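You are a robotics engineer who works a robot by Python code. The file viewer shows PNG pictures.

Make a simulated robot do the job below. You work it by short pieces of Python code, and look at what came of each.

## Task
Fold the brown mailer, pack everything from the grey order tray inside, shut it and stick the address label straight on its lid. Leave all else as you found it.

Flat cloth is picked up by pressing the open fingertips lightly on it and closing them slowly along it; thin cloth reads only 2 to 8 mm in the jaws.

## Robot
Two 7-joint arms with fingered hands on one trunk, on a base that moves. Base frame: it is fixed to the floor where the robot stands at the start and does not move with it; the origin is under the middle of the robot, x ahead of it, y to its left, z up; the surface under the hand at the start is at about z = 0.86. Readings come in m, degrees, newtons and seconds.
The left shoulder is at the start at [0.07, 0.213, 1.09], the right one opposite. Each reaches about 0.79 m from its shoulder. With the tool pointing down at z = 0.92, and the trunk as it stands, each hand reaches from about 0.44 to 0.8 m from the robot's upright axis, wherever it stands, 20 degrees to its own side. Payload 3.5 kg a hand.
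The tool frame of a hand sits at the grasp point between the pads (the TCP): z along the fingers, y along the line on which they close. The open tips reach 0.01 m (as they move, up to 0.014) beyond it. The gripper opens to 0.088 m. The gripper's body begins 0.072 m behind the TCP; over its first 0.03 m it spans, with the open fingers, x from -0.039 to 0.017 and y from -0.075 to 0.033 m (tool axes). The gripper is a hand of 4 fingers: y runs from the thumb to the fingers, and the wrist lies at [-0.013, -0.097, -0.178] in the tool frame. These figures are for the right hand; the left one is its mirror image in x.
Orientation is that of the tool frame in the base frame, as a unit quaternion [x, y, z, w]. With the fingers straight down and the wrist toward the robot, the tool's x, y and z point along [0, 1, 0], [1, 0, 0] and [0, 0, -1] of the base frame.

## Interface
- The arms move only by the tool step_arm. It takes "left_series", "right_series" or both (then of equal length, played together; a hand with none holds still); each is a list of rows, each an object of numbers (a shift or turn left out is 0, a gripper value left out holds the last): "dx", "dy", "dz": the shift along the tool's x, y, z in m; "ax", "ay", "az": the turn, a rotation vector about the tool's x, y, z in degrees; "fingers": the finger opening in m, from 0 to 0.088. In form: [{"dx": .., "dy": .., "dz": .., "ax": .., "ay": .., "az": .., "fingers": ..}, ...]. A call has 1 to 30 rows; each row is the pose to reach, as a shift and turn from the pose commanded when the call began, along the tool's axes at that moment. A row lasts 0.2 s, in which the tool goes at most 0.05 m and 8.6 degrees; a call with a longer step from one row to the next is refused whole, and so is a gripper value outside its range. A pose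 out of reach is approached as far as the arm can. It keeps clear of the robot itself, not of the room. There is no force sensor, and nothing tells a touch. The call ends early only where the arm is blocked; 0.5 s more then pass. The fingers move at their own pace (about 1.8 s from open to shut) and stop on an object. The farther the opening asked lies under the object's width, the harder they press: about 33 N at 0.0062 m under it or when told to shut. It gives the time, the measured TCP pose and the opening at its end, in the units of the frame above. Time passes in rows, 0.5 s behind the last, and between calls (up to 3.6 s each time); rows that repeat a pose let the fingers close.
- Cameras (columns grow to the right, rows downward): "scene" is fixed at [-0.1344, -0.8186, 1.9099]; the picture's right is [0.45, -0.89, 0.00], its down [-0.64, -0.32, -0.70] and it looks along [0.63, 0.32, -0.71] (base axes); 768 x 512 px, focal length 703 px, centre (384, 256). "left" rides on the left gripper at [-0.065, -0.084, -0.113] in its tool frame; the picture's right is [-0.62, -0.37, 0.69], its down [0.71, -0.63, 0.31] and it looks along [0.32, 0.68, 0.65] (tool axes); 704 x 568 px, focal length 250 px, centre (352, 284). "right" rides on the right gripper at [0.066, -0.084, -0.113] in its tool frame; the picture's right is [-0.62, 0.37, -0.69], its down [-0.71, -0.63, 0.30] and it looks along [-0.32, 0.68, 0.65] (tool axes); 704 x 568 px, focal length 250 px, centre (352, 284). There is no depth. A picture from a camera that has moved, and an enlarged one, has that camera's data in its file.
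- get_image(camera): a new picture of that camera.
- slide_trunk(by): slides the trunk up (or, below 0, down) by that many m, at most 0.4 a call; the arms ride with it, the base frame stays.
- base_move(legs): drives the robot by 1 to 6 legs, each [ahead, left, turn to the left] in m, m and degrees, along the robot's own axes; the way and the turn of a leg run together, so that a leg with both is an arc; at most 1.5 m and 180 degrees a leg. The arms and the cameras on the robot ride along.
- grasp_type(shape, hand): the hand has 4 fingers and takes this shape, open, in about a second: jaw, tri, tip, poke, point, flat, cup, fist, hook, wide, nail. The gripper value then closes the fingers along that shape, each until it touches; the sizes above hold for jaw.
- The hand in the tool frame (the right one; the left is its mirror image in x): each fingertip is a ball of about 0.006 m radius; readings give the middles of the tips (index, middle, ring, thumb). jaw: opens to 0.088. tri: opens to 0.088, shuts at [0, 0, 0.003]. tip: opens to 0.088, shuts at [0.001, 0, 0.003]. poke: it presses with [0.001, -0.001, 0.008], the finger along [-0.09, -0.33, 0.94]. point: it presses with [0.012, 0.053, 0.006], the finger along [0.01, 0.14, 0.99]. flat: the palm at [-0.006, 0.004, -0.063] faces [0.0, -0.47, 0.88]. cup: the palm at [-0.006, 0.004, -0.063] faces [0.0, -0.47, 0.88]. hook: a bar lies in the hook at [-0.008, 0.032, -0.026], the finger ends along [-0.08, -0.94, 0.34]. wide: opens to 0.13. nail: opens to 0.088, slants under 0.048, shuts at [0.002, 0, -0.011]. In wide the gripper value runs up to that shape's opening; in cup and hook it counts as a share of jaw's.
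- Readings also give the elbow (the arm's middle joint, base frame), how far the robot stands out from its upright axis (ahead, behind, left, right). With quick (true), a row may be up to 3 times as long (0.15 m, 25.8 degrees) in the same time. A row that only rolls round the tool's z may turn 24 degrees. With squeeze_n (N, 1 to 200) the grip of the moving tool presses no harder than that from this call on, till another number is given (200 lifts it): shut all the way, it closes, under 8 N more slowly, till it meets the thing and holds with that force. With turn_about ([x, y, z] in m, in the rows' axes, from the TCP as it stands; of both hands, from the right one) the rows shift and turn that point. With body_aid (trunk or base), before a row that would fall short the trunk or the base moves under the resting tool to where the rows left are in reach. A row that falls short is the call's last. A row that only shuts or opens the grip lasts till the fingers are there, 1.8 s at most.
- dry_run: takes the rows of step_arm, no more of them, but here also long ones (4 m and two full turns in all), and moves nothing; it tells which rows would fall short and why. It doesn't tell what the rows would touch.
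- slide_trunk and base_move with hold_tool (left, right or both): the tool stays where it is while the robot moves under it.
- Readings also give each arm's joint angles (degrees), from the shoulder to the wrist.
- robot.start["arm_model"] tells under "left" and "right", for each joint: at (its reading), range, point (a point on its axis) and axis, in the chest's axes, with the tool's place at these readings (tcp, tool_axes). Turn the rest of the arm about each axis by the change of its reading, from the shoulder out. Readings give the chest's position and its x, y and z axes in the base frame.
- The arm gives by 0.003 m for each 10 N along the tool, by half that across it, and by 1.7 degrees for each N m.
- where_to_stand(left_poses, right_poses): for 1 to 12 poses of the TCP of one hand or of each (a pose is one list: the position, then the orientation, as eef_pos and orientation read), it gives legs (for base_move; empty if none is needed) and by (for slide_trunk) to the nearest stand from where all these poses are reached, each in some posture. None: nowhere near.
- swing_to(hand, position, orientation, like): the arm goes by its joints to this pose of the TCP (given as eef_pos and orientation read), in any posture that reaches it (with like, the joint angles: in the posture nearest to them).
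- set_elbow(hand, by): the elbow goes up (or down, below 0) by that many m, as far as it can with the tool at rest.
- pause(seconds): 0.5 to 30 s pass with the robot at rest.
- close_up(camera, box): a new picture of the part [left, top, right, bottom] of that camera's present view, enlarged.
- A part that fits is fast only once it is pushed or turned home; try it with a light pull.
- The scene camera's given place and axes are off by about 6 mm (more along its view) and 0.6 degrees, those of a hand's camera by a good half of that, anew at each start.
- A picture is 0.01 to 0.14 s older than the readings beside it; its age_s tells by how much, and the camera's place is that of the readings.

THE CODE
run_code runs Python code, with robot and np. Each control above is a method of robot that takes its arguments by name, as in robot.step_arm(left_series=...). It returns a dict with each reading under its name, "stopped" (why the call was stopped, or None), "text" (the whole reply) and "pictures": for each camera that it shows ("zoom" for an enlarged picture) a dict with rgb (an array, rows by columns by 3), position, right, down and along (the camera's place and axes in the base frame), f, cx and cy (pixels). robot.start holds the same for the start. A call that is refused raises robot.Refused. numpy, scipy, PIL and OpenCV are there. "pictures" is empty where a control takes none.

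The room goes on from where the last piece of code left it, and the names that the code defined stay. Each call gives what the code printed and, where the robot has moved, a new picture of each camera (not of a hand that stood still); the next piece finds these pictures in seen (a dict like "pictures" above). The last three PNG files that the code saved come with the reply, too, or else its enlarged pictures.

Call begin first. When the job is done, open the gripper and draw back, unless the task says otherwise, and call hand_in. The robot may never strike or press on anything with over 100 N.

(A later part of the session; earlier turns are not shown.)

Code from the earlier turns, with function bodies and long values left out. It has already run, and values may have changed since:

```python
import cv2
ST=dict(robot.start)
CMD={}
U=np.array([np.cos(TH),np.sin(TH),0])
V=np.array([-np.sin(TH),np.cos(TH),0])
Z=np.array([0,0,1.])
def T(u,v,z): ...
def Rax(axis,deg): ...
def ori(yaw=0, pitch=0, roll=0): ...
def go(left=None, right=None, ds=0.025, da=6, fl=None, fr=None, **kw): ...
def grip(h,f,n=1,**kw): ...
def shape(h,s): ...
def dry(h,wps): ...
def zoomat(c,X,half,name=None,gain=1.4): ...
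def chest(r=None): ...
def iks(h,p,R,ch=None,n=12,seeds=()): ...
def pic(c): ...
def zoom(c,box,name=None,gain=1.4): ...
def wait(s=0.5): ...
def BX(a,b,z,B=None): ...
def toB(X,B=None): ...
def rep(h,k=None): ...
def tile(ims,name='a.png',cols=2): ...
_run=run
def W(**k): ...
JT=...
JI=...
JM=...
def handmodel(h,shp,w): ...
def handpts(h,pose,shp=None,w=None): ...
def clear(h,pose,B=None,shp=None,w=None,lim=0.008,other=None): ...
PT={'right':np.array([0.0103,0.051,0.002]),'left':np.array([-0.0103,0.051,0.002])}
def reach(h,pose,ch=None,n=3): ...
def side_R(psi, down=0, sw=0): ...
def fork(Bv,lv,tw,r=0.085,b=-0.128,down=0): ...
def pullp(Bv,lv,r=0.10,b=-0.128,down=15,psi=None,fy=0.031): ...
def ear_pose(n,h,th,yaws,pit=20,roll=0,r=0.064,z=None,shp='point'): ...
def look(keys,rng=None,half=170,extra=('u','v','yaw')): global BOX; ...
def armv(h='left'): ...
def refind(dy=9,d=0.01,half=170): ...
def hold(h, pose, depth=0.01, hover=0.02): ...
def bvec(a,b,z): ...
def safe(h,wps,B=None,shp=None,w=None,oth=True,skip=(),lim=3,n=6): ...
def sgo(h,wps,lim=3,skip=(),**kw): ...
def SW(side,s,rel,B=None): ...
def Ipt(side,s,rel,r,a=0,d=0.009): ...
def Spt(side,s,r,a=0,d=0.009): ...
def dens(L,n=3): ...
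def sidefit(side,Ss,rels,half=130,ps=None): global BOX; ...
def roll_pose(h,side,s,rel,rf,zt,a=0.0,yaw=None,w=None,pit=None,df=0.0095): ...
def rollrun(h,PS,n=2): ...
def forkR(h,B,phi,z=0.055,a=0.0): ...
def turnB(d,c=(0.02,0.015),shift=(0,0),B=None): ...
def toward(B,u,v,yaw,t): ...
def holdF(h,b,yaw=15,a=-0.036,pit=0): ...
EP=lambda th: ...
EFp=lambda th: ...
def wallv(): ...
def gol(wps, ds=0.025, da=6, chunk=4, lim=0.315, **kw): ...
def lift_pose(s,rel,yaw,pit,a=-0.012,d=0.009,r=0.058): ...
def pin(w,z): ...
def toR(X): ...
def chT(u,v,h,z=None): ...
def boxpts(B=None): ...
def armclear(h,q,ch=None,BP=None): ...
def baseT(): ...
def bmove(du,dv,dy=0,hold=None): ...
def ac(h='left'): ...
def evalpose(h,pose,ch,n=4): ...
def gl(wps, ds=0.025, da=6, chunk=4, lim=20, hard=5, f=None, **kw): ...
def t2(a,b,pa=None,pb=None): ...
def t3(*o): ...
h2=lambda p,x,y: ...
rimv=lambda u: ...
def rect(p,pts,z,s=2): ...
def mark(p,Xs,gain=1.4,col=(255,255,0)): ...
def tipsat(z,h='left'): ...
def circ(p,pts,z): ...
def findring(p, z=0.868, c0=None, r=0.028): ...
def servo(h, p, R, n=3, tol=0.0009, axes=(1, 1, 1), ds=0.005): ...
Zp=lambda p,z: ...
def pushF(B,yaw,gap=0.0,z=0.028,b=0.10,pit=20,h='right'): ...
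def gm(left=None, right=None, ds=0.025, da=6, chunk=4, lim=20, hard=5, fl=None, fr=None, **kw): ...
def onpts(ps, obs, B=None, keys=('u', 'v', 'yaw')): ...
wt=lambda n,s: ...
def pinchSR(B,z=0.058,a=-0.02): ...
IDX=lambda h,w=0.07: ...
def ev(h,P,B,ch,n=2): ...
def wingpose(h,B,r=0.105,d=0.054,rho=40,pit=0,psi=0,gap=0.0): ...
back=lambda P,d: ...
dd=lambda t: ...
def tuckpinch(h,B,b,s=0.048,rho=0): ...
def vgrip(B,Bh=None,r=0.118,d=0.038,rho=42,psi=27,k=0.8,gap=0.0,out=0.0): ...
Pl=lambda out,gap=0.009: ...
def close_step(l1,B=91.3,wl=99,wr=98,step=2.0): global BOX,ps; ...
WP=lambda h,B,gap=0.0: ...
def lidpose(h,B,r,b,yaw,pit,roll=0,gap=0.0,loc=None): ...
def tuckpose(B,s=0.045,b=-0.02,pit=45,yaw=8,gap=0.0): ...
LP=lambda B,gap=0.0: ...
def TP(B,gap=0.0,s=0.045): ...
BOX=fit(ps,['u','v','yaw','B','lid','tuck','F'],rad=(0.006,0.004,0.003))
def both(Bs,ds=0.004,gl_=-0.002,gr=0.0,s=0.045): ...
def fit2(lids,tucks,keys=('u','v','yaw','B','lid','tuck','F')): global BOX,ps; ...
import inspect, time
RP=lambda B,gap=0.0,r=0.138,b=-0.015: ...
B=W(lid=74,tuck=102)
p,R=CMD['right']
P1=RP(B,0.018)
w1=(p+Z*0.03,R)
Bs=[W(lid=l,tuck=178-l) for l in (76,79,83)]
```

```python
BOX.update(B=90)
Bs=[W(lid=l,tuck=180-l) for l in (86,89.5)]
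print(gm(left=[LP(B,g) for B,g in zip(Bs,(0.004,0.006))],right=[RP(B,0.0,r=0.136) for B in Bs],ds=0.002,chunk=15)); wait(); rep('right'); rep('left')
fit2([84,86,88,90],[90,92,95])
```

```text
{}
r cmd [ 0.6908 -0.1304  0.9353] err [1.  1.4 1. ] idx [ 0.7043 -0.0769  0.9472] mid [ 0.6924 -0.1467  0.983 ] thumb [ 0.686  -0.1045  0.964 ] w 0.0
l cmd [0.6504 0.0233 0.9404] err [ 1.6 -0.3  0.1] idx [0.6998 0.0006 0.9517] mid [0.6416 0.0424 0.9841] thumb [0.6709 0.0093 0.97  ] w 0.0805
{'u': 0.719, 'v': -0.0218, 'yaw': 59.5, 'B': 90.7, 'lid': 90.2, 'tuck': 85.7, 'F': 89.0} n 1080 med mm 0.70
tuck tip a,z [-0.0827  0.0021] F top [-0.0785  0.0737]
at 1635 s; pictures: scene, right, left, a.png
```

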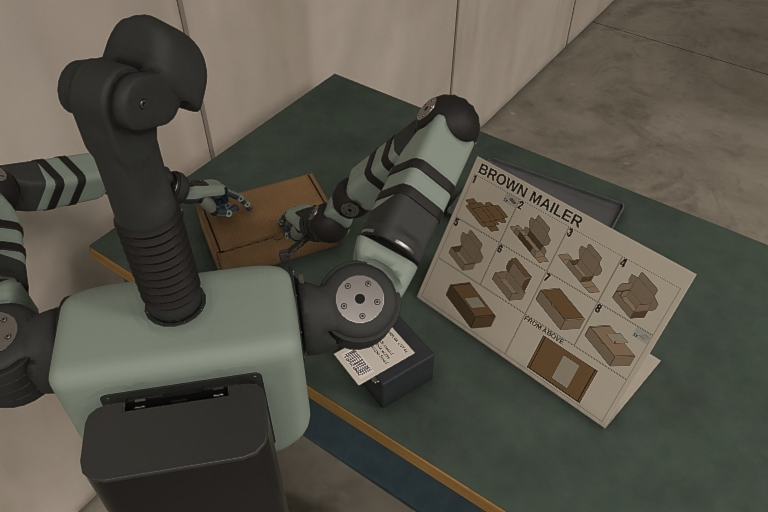

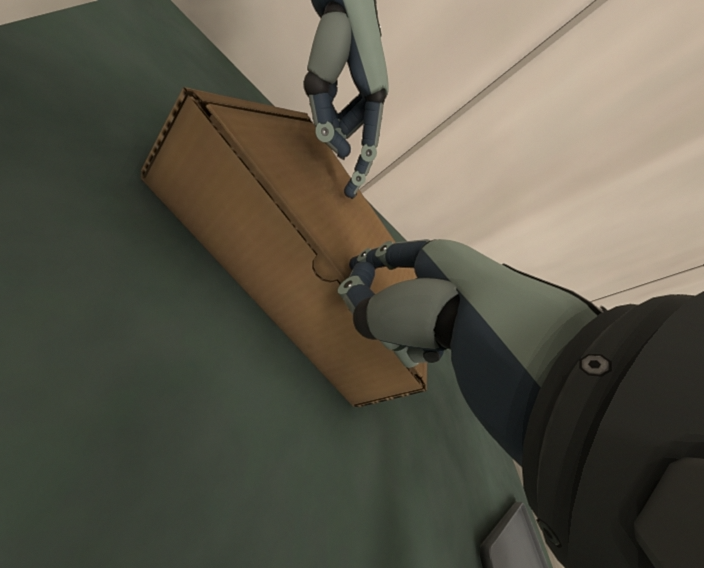

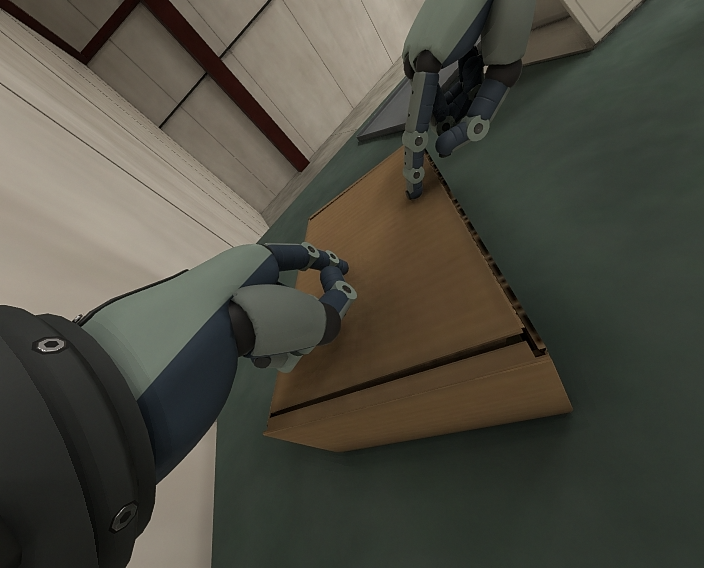

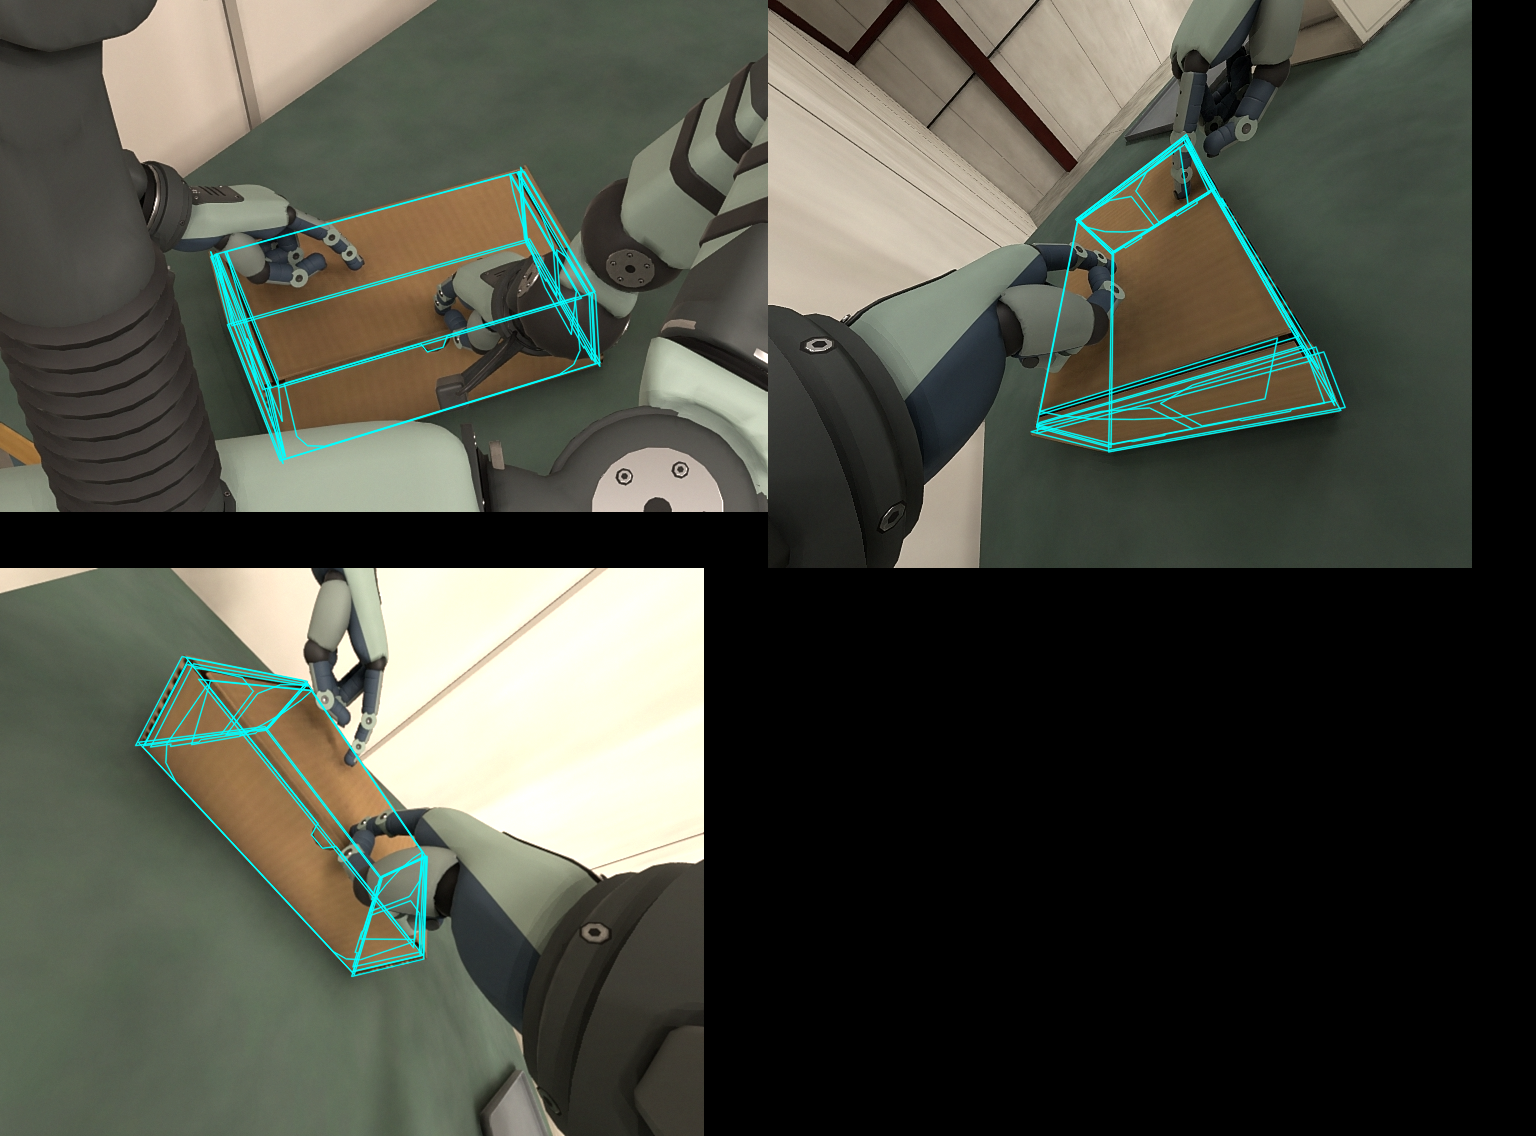

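```python
BOX.update(B=90,lid=89,tuck=90,F=90)
p,R=CMD['right']
pl,Rl=CMD['left']
print(gm(left=[(pl+Z*0.004,Rl)],right=[(p-Z*0.003,R)],ds=0.001,chunk=15)); wait(); rep('right'); rep('left')
za=zoomat('left',BX(-0.075,0.11,0.075),60)
zb=zoomat('right',BX(-0.075,0.09,0.075),60)
print(type(za)); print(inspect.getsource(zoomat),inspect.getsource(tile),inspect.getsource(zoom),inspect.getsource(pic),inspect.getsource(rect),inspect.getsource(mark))
```

```text
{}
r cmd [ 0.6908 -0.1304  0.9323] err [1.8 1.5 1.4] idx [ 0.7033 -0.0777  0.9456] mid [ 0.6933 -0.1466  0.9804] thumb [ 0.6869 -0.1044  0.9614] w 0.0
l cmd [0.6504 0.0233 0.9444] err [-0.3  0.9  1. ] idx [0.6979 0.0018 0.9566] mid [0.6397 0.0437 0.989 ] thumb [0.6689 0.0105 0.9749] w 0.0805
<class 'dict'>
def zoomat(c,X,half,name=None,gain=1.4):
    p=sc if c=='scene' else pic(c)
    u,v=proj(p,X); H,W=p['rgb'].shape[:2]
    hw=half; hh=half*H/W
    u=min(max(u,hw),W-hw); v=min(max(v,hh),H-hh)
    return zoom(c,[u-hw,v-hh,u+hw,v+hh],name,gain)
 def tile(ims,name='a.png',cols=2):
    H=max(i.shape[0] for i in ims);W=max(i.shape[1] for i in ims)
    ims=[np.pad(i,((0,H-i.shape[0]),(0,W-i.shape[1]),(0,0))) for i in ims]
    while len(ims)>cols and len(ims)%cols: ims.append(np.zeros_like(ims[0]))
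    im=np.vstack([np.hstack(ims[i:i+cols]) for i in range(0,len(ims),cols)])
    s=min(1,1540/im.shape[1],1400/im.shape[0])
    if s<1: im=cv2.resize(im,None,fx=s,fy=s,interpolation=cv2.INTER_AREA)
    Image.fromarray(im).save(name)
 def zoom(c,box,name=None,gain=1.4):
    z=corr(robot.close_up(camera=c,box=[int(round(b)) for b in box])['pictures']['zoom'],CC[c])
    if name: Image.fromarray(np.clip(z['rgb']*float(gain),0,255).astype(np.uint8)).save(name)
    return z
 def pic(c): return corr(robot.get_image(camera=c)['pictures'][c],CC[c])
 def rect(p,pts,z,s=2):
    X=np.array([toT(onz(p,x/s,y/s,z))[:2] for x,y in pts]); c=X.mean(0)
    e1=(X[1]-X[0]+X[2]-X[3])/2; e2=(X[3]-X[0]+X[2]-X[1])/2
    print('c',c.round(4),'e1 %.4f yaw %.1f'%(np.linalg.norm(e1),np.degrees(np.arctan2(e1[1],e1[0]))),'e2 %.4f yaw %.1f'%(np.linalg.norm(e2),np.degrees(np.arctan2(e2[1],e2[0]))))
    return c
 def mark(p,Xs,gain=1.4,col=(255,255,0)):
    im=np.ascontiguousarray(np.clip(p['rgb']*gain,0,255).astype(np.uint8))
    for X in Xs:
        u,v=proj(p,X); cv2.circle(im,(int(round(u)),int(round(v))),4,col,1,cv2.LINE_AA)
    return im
at 1637 s; pictures: scene, left, 2750_zoom.png, 2752_zoom.png
```

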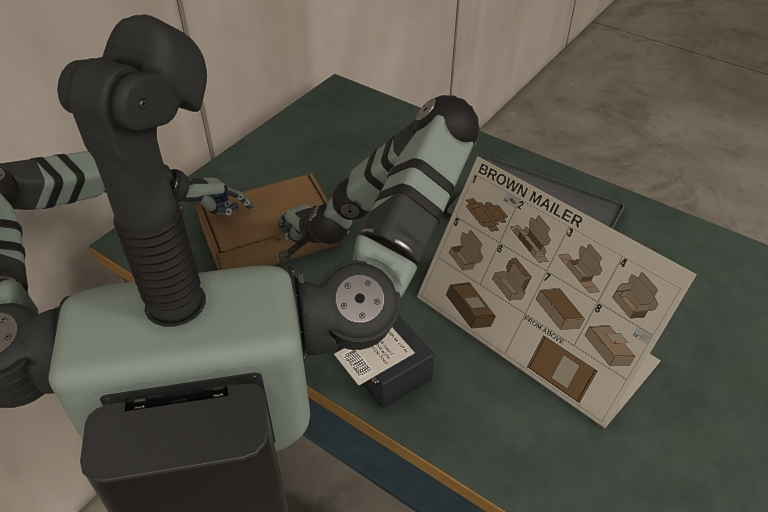

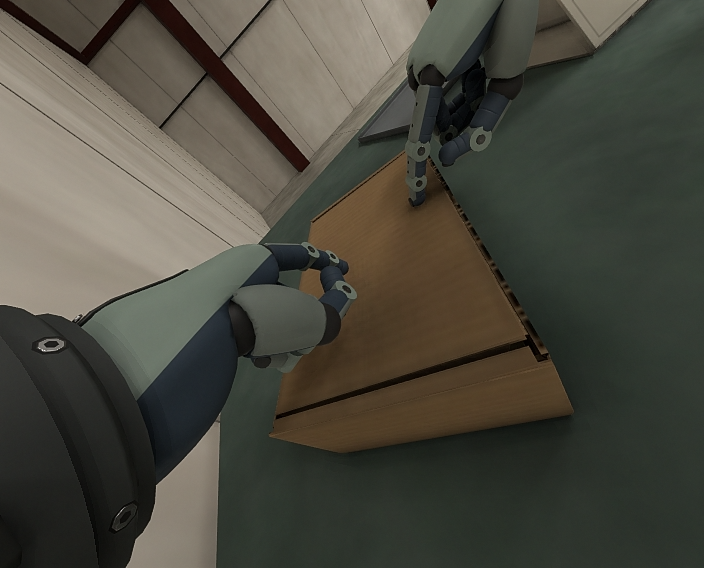

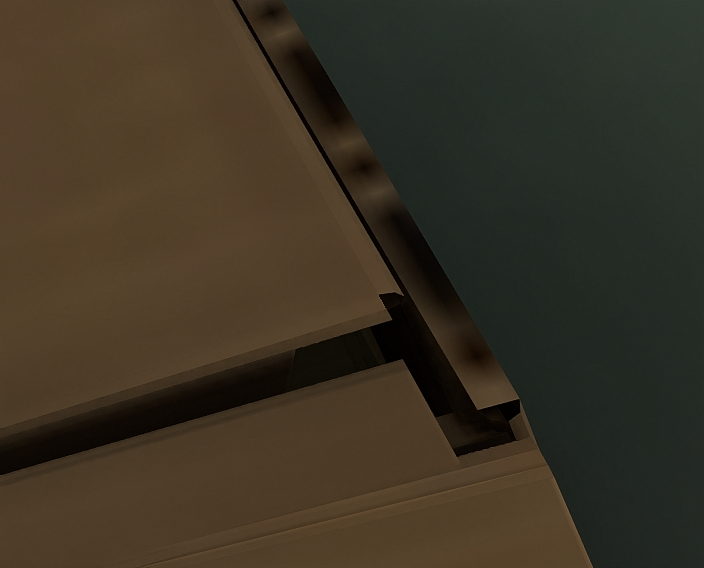

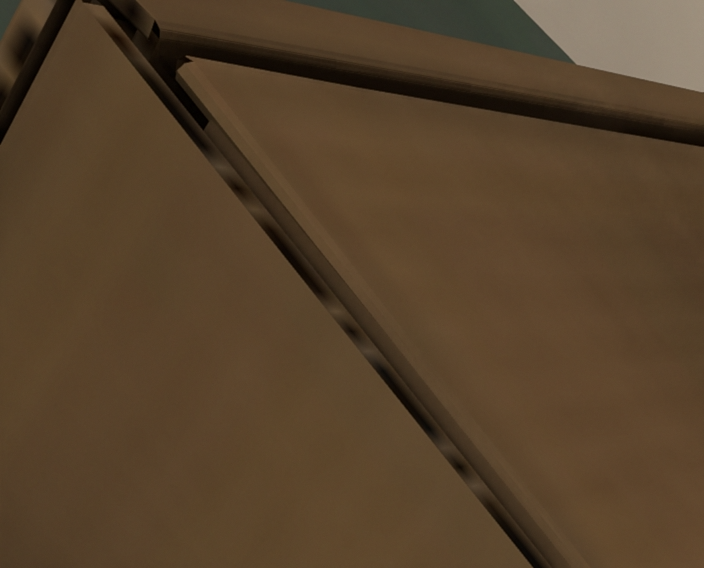

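```python
for i in range(2):
    p,R=CMD['right']
    gm(right=[(p-Z*0.002,R)],ds=0.001,chunk=15); wait(); rep('right')
    za=zoomat('left',BX(-0.075,0.11,0.075),60,name='z%d.png'%i)
```

```text
r cmd [ 0.6908 -0.1304  0.9303] err [ 1.4  1.  -1.3] idx [ 0.7038 -0.0785  0.9401] mid [ 0.6928 -0.1469  0.9758] thumb [ 0.6864 -0.1048  0.9566] w 0.0809
r cmd [ 0.6908 -0.1304  0.9283] err [ 0.7  0.8 -1.2] idx [ 0.7031 -0.0787  0.9382] mid [ 0.6921 -0.1471  0.9739] thumb [ 0.6857 -0.105   0.9547] w 0.0808
at 1639 s; pictures: scene, right, z0.png, z1.png
```

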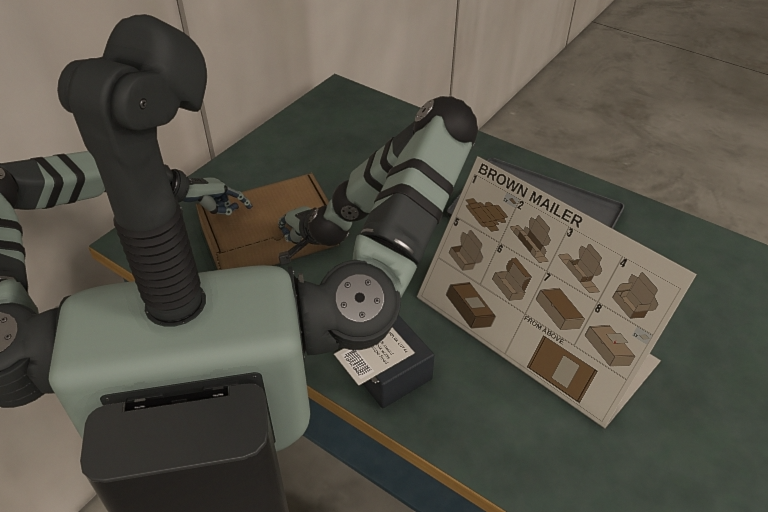

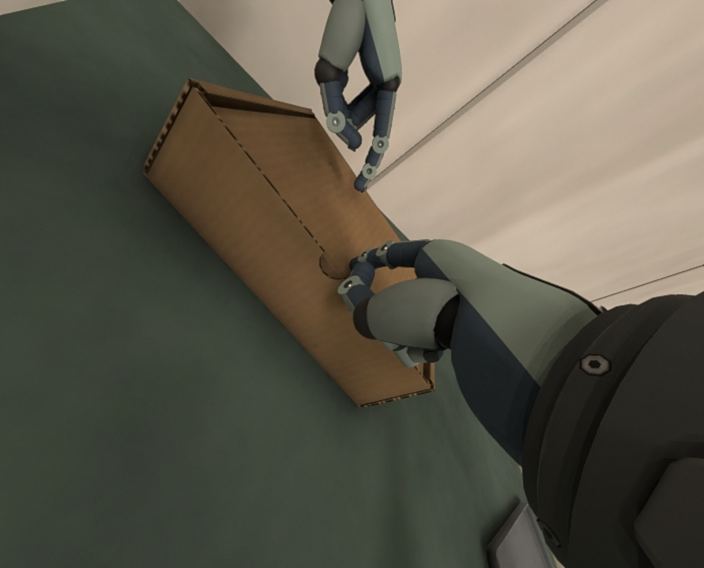

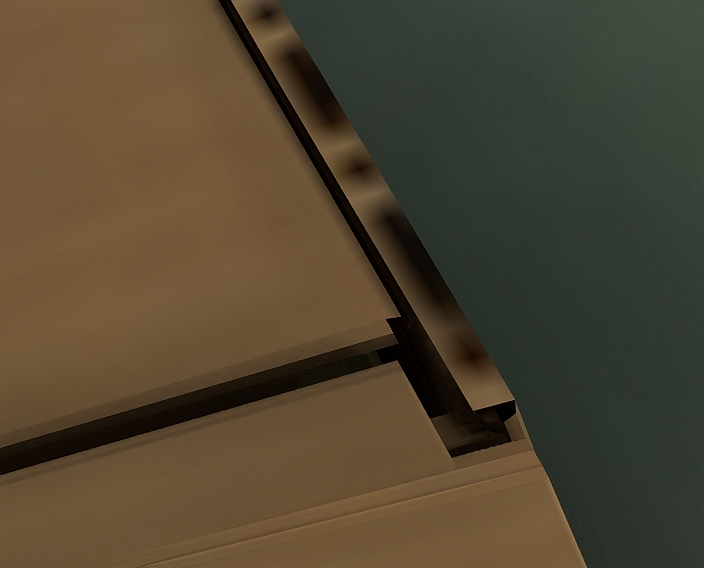

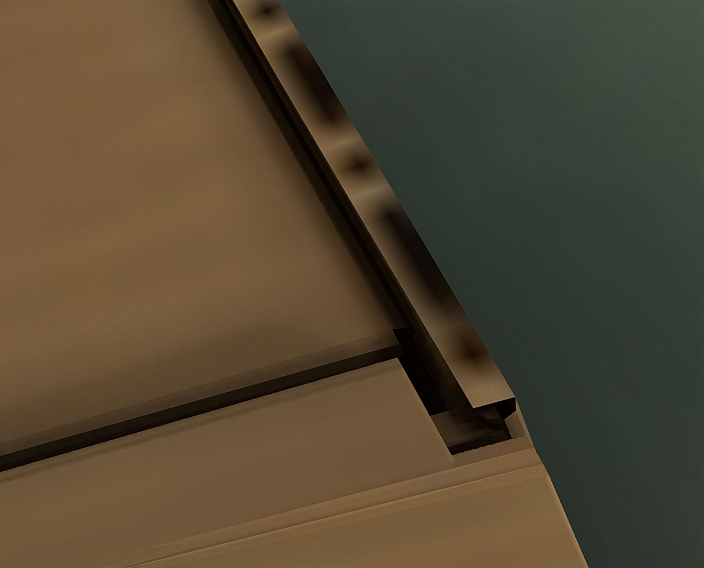

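```python
p,R=CMD['right']; pl,Rl=CMD['left']
gm(right=[(p+Z*0.012,R)],left=[(pl+Z*0.006,Rl)],ds=0.002,chunk=15); wait(); rep('right')
za=zoomat('left',BX(-0.075,0.11,0.075),60,name='z0.png')
gm(right=[(p+Z*0.04,R)],left=[(pl+Z*0.025,Rl)],ds=0.004,chunk=15); wait(2); rep('right')
za=zoomat('left',BX(-0.075,0.11,0.075),60,name='z1.png')
fit2([84,86,88,90,92],[88,90,92])
```

```text
r cmd [ 0.6908 -0.1304  0.9403] err [ 0.8 -0.6 -1.4] idx [ 0.7034 -0.0785  0.95  ] mid [ 0.6923 -0.1485  0.9857] thumb [ 0.6859 -0.1065  0.9666] w 0.0002
r cmd [ 0.6908 -0.1304  0.9683] err [ 2.2  0.  -0.3] idx [ 0.7048 -0.0779  0.9791] mid [ 0.6937 -0.1479  1.0148] thumb [ 0.6873 -0.1058  0.9957] w 0.0002
{'u': 0.719, 'v': -0.0225, 'yaw': 59.5, 'B': 89.9, 'lid': 91.6, 'tuck': 85.4, 'F': 89.0} n 1227 med mm 0.80
tuck tip a,z [-0.0813  0.0004] F top [-0.0785  0.0737]
at 1645 s; pictures: scene, right, left, z0.png, z1.png, a.png
```

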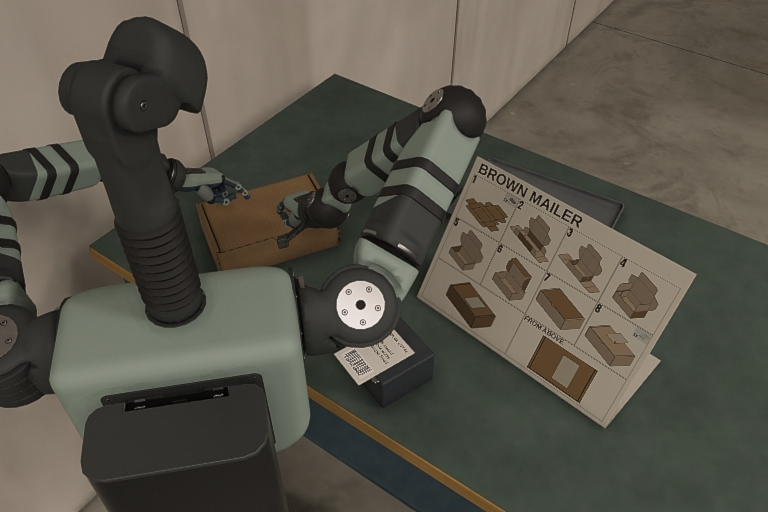

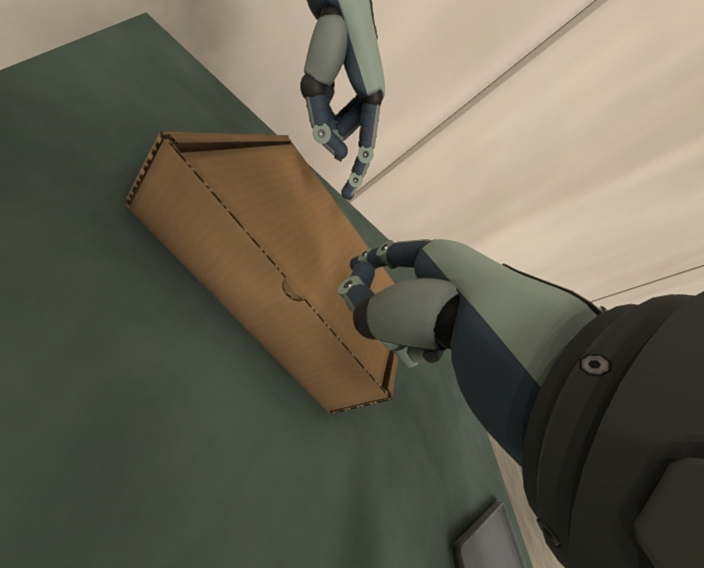

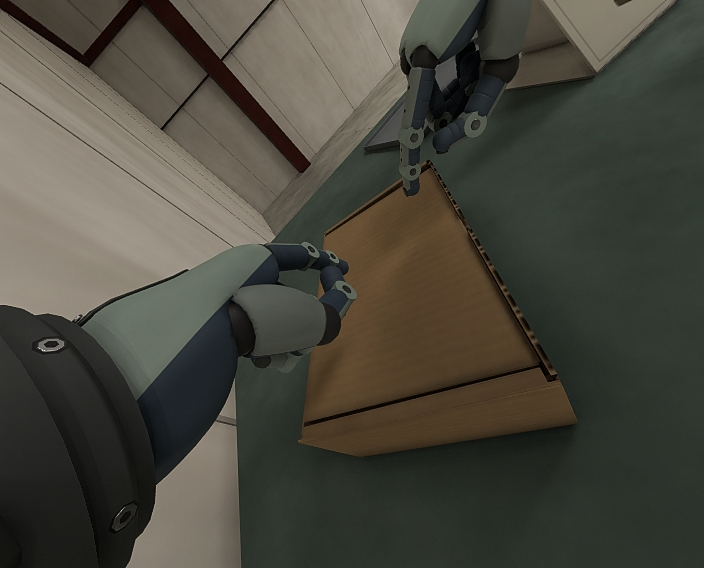

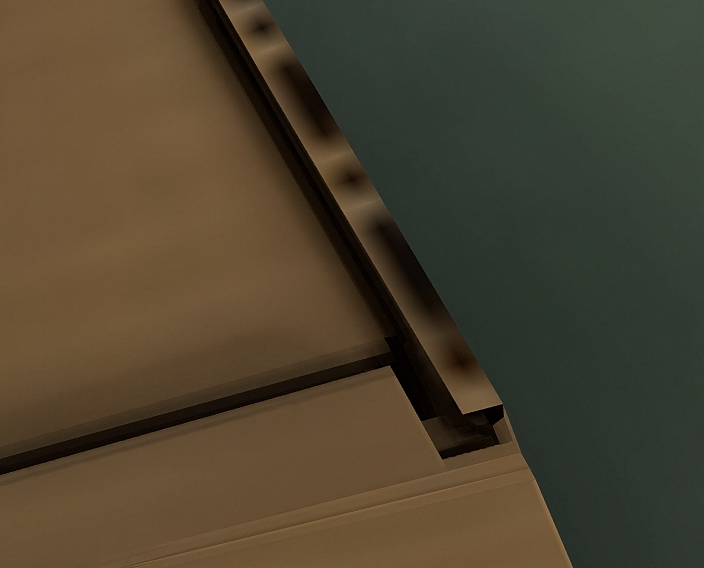

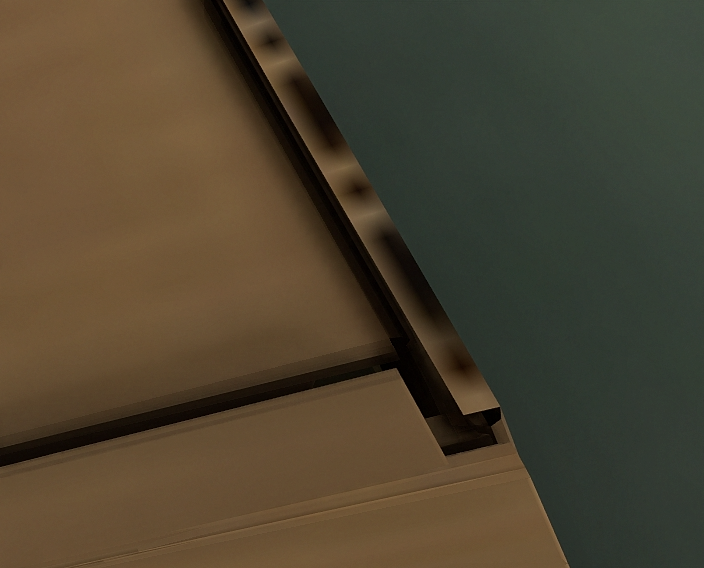

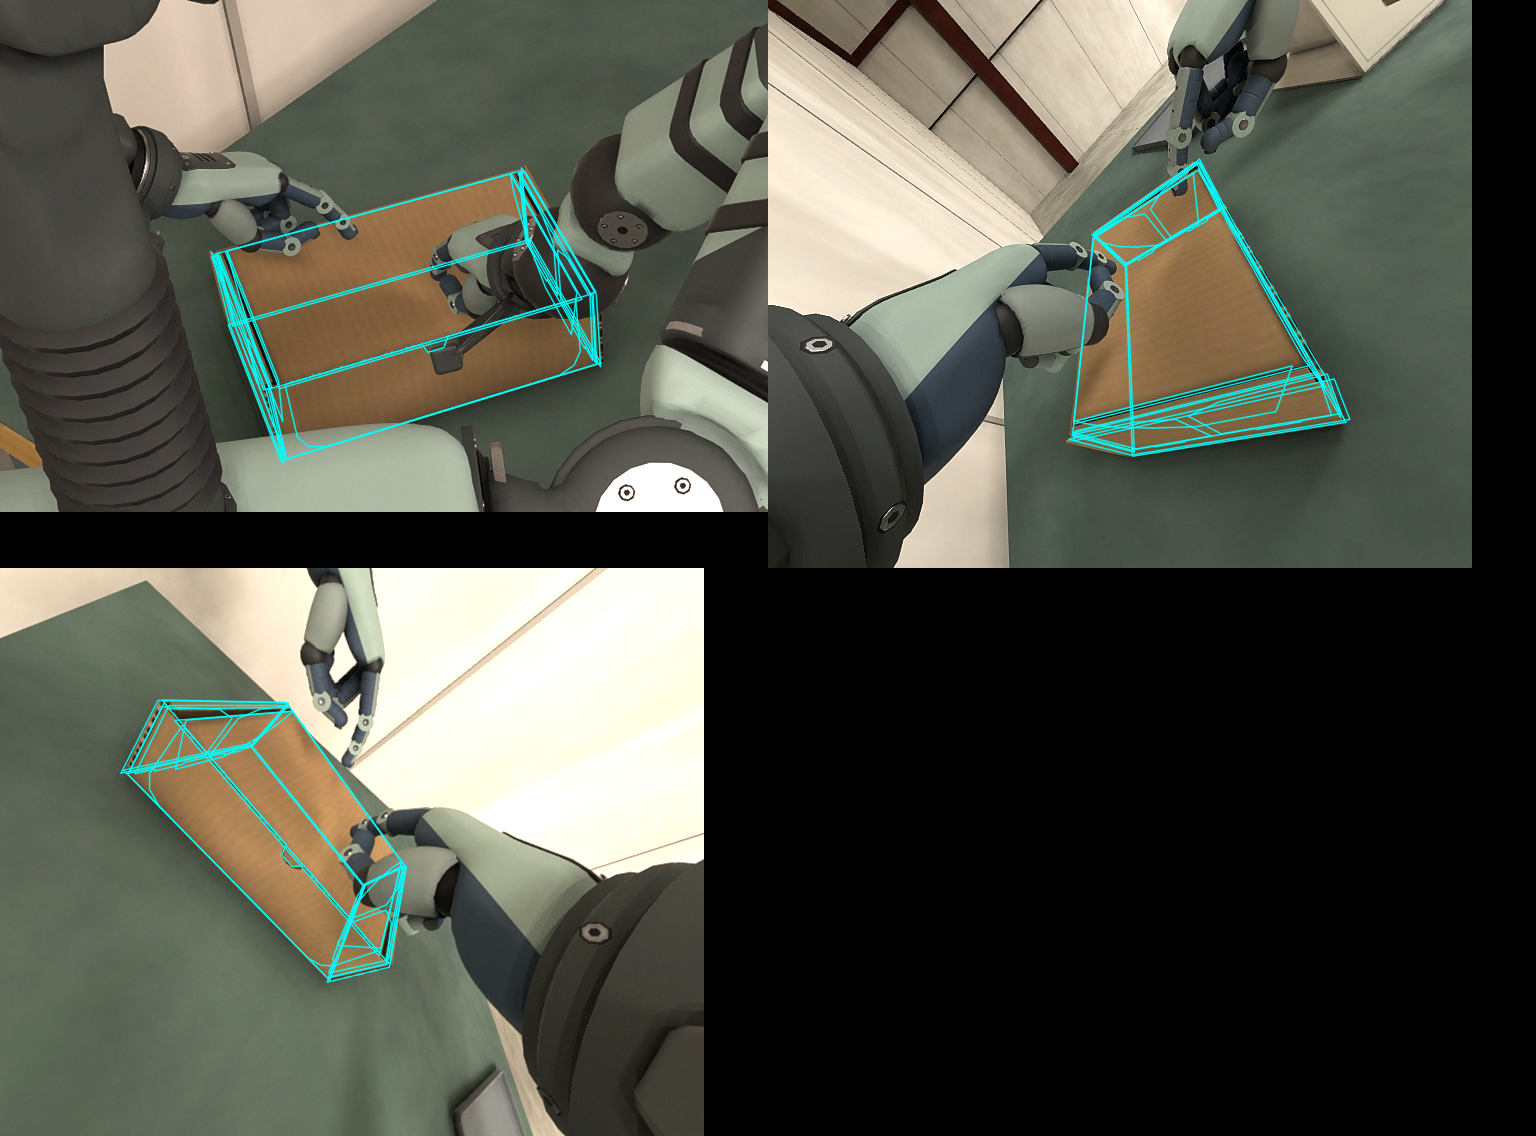

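```python
z1=zoom('scene',[510,290,660,410],'z0.png',1.5)
z2=zoom('scene',[425,255,530,340],'z1.png',1.5)
z3=zoom('scene',[320,315,450,415],'z2.png',1.2)
```

```text
at 1645 s; pictures: z0.png, z1.png, z2.png
```

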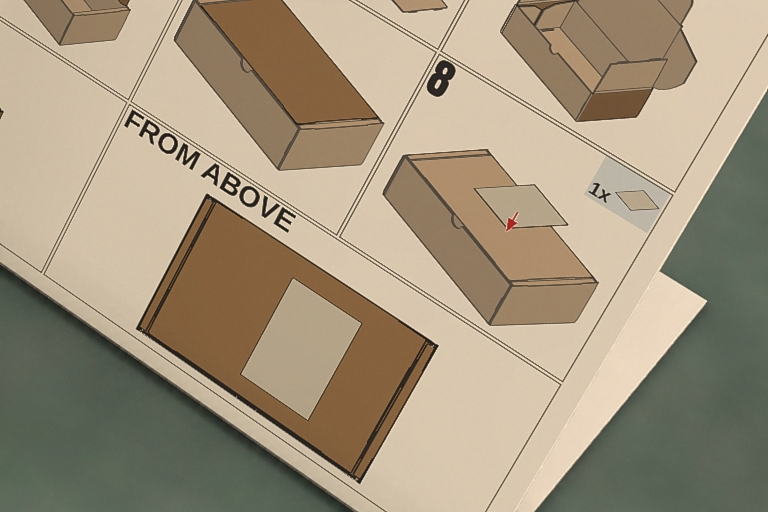

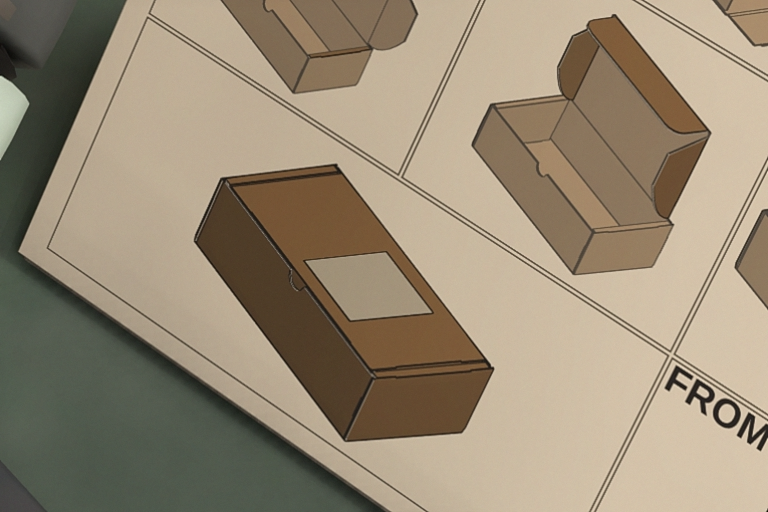

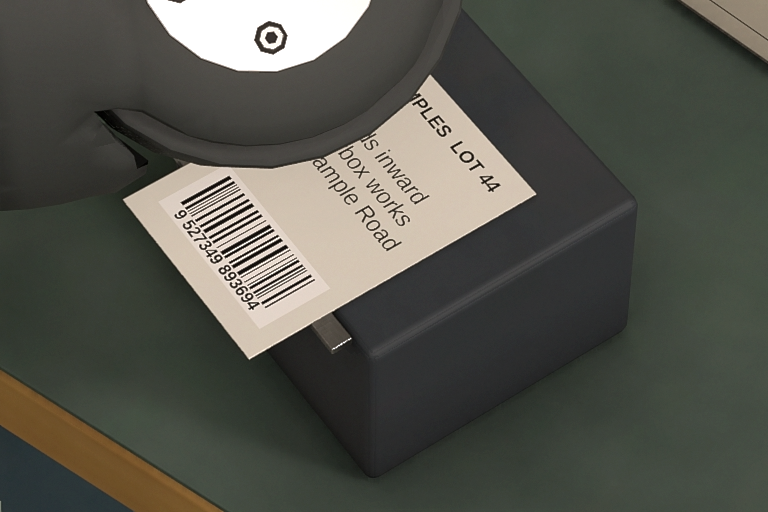

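```python
src=np.float32([(208,195),(437,346),(360,482),(138,328)])
dst=np.float32([(0.0815,0.1285),(0.0815,-0.1285),(-0.0815,-0.1285),(-0.0815,0.1285)])
Hh=cv2.getPerspectiveTransform(src,dst)
L=cv2.perspectiveTransform(np.float32([[(294,279),(361,323),(309,419),(242,374)]]),Hh)[0]
print(L.round(4),L.mean(0).round(4))
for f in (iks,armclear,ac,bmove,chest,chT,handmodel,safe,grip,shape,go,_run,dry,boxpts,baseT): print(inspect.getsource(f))
print(ST['left_joint angles'],ST['right_joint angles'])
print([ (j['range']) for j in robot.start['arm_model']['right']['joints']] if 'joints' in robot.start['arm_model']['right'] else robot.start['arm_model']['right'])
```

```text
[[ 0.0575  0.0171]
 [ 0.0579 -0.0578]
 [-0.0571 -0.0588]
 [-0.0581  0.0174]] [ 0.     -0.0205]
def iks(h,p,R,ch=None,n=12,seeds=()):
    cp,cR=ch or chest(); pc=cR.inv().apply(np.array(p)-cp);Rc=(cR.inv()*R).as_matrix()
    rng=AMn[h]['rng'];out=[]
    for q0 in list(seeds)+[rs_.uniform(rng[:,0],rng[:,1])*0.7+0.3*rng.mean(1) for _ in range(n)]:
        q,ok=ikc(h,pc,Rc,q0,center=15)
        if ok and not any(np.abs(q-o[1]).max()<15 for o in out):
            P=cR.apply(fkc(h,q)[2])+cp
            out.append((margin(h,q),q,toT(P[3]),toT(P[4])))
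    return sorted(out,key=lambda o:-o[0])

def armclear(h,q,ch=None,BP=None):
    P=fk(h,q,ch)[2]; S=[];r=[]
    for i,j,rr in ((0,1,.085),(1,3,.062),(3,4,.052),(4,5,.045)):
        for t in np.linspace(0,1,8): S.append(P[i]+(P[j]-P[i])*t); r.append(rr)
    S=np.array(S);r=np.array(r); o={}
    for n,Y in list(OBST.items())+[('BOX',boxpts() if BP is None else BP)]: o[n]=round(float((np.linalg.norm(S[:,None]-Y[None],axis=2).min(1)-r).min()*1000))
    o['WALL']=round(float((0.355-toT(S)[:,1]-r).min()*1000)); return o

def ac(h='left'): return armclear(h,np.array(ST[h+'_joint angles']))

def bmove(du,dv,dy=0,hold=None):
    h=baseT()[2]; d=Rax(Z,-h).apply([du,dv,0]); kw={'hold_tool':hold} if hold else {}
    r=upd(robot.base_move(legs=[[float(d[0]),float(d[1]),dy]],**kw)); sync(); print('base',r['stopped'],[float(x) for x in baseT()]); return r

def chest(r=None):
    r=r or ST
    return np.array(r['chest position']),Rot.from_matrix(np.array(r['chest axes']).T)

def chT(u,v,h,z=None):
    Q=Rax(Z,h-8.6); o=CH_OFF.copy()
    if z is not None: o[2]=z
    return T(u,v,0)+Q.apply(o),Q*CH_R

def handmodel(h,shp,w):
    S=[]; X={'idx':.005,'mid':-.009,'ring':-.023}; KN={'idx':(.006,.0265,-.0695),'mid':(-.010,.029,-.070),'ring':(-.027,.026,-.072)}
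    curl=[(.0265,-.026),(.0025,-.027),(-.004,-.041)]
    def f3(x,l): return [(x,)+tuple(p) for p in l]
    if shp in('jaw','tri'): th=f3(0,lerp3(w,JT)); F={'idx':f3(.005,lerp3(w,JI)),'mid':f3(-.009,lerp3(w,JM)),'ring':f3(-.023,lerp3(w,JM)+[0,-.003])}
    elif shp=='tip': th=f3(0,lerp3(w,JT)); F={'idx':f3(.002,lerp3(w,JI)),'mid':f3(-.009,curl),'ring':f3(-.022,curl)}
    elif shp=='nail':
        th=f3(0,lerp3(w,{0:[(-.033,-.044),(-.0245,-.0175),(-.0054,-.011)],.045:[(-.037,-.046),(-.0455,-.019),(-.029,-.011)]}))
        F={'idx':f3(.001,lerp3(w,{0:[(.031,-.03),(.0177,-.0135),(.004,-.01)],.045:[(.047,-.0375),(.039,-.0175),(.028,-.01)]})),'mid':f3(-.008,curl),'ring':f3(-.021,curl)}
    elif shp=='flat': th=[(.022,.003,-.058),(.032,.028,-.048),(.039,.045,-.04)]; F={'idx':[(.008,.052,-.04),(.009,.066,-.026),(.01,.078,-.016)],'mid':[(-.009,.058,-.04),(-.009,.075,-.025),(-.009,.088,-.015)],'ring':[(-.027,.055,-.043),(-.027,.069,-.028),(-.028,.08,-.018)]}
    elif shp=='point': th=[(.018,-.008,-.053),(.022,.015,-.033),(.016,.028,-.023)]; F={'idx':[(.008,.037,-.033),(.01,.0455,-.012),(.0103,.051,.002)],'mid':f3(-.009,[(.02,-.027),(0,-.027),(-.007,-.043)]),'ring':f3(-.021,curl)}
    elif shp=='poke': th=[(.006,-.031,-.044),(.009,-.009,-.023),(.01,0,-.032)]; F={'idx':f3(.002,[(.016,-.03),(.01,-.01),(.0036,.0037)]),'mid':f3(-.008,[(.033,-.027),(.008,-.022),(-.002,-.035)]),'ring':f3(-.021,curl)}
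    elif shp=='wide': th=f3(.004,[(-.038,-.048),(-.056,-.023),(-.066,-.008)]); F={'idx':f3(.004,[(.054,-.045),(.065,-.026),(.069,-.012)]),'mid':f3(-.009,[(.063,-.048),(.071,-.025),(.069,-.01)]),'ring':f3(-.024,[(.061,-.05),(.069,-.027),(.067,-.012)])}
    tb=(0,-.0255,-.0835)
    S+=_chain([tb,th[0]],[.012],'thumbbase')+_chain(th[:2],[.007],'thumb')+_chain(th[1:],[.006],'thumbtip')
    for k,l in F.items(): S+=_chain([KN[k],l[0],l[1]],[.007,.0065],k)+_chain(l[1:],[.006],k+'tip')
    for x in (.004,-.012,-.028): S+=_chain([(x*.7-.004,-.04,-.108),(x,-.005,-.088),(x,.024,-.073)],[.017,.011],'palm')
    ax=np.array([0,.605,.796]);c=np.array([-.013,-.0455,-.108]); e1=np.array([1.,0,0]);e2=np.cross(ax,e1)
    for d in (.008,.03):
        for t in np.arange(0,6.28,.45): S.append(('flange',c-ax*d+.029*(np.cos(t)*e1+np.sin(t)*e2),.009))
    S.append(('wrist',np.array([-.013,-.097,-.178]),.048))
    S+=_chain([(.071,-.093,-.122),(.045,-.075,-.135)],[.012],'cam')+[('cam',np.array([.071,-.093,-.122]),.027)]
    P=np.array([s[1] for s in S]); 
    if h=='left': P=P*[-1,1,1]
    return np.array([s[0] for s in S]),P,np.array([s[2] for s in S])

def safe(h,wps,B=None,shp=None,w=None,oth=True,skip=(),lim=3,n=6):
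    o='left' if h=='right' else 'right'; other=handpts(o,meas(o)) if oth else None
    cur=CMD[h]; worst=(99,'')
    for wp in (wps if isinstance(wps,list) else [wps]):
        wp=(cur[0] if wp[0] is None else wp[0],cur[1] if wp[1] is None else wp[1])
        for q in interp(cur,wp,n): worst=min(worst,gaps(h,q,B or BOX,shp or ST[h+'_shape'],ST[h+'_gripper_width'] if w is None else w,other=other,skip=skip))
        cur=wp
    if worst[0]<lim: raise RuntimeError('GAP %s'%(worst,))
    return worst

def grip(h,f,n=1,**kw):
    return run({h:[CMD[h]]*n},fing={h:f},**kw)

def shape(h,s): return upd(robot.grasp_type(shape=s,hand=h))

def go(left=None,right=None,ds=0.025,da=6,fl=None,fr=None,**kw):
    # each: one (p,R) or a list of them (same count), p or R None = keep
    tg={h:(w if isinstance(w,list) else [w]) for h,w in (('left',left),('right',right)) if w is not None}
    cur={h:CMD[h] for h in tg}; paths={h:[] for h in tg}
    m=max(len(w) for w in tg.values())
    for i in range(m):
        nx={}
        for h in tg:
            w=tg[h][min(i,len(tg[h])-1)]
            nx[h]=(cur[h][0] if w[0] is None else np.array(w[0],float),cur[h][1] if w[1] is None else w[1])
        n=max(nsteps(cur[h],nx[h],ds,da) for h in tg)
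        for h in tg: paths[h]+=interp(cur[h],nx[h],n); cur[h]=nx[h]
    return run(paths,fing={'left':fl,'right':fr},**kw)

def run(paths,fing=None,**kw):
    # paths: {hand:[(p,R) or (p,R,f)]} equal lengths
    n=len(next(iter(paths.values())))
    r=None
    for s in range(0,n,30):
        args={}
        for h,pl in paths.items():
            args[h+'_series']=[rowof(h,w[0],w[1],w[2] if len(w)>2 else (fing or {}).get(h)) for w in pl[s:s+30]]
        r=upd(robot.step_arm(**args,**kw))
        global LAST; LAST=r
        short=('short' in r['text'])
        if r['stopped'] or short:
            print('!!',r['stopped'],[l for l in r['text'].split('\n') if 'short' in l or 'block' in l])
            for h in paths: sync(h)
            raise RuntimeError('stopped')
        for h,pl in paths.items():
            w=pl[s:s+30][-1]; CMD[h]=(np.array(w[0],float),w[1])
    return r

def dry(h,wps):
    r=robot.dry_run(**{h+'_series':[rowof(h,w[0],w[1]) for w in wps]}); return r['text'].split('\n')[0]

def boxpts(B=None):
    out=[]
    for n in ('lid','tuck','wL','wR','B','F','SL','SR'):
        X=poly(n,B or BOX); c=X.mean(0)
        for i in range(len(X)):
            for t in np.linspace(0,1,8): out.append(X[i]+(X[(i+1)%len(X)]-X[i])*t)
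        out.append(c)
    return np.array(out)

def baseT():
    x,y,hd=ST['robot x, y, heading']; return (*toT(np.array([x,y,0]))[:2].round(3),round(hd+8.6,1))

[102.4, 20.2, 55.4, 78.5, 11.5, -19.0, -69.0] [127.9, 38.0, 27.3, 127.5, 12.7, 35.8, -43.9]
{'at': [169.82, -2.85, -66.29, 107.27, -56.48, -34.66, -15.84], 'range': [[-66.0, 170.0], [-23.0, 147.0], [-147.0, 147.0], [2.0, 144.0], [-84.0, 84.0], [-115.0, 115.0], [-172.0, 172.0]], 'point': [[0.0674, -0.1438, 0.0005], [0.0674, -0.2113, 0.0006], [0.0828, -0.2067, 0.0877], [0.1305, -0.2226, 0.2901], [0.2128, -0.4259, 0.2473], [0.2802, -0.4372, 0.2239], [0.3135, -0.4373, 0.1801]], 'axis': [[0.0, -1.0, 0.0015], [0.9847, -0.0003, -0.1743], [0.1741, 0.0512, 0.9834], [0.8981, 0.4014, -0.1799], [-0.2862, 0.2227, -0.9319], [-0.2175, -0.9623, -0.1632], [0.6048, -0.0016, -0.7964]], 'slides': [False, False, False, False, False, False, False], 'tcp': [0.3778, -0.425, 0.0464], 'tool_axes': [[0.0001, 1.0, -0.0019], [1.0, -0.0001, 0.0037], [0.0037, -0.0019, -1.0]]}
at 1645 s; pictures: none, as the robot has not moved
```

```python
print(JT,JI,JM)
LY=-19.0; LE=T(0.5055,-0.391,0.935); ld=Rax(Z,LY).apply(U); lw=Rax(Z,LY).apply(V)
def LG(ins=0.012,th=0,dz=0,side=0): return (LE+ld*ins+lw*side+Z*dz,ori(LY,90-th))
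print(LG()[1].as_matrix().round(2), ld)
res=[]
for (u,v,hd) in [(-0.1,-0.27,0),(-0.05,-0.27,0),(0.0,-0.27,0),(-0.1,-0.3,20),(-0.05,-0.3,20),(0,-0.3,20),(-0.1,-0.27,-15),(-0.15,-0.3,10),(-0.05,-0.4,30),(-0.1,-0.4,30),(0.0,-0.38,45)]:
    for cz in (1.1,1.21):
        ch=chT(u,v,hd,cz); o=iks('right',*LG(th=5),ch=ch,n=5)
        print((u,v,hd,cz),[(round(x[0]),x[1].round().astype(int).tolist(),x[2].round(2).tolist()) for x in o[:1]])
```

```text
{0: [(-0.023, -0.042), (-0.015, -0.015), (-0.006, 0.003)], 0.03: [(-0.032, -0.044), (-0.0296, -0.015), (-0.0205, 0.003)], 0.088: [(-0.035, -0.044), (-0.0455, -0.0175), (-0.05, 0.001)]} {0: [(0.0125, -0.031), (0.0075, -0.011), (0.005, 0.004)], 0.03: [(0.032, -0.03), (0.027, -0.0096), (0.021, 0.0036)], 0.088: [(0.037, -0.032), (0.0445, -0.012), (0.049, 0.002)]} {0: [(0.027, -0.026), (0.0145, -0.0055), (0.005, 0.002)], 0.03: [(0.0424, -0.0296), (0.033, -0.006), (0.021, 0.0034)], 0.088: [(0.053, -0.036), (0.055, -0.012), (0.05, 0.003)]}
[[ 0.46  0.    0.89]
 [ 0.89 -0.   -0.46]
 [ 0.    1.   -0.  ]] [ 0.8862 -0.4633  0.    ]
(-0.1, -0.27, 0, 1.1) []
(-0.1, -0.27, 0, 1.21) []
(-0.05, -0.27, 0, 1.1) [(0, [10, 0, 143, 96, -53, -19, 172], [0.09, -0.46, 0.81])]
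(-0.05, -0.27, 0, 1.21) [(1, [20, 1, 123, 58, -83, -19, -153], [0.14, -0.46, 0.94])]
(0.0, -0.27, 0, 1.1) []
(0.0, -0.27, 0, 1.21) []
(-0.1, -0.3, 20, 1.1) []
(-0.1, -0.3, 20, 1.21) []
(-0.05, -0.3, 20, 1.1) []
(-0.05, -0.3, 20, 1.21) []
(0, -0.3, 20, 1.1) [(5, [-3, 15, 141, 117, -75, -19, 167], [0.16, -0.52, 0.81])]
(0, -0.3, 20, 1.21) []
(-0.1, -0.27, -15, 1.1) [(8, [93, -15, 29, 73, -3, 107, -36], [0.21, -0.48, 1.09])]
(-0.1, -0.27, -15, 1.21) []
(-0.15, -0.3, 10, 1.1) [(0, [37, 12, 118, 67, -84, 4, -163], [0.15, -0.5, 0.87])]
(-0.15, -0.3, 10, 1.21) [(5, [37, -18, -111, 28, 72, -41, 89], [0.12, -0.4, 0.99])]
(-0.05, -0.4, 30, 1.1) []
(-0.05, -0.4, 30, 1.21) []
(-0.1, -0.4, 30, 1.1) []
(-0.1, -0.4, 30, 1.21) []
(0.0, -0.38, 45, 1.1) []
(0.0, -0.38, 45, 1.21) []
at 1645 s; pictures: none, as the robot has not moved
```

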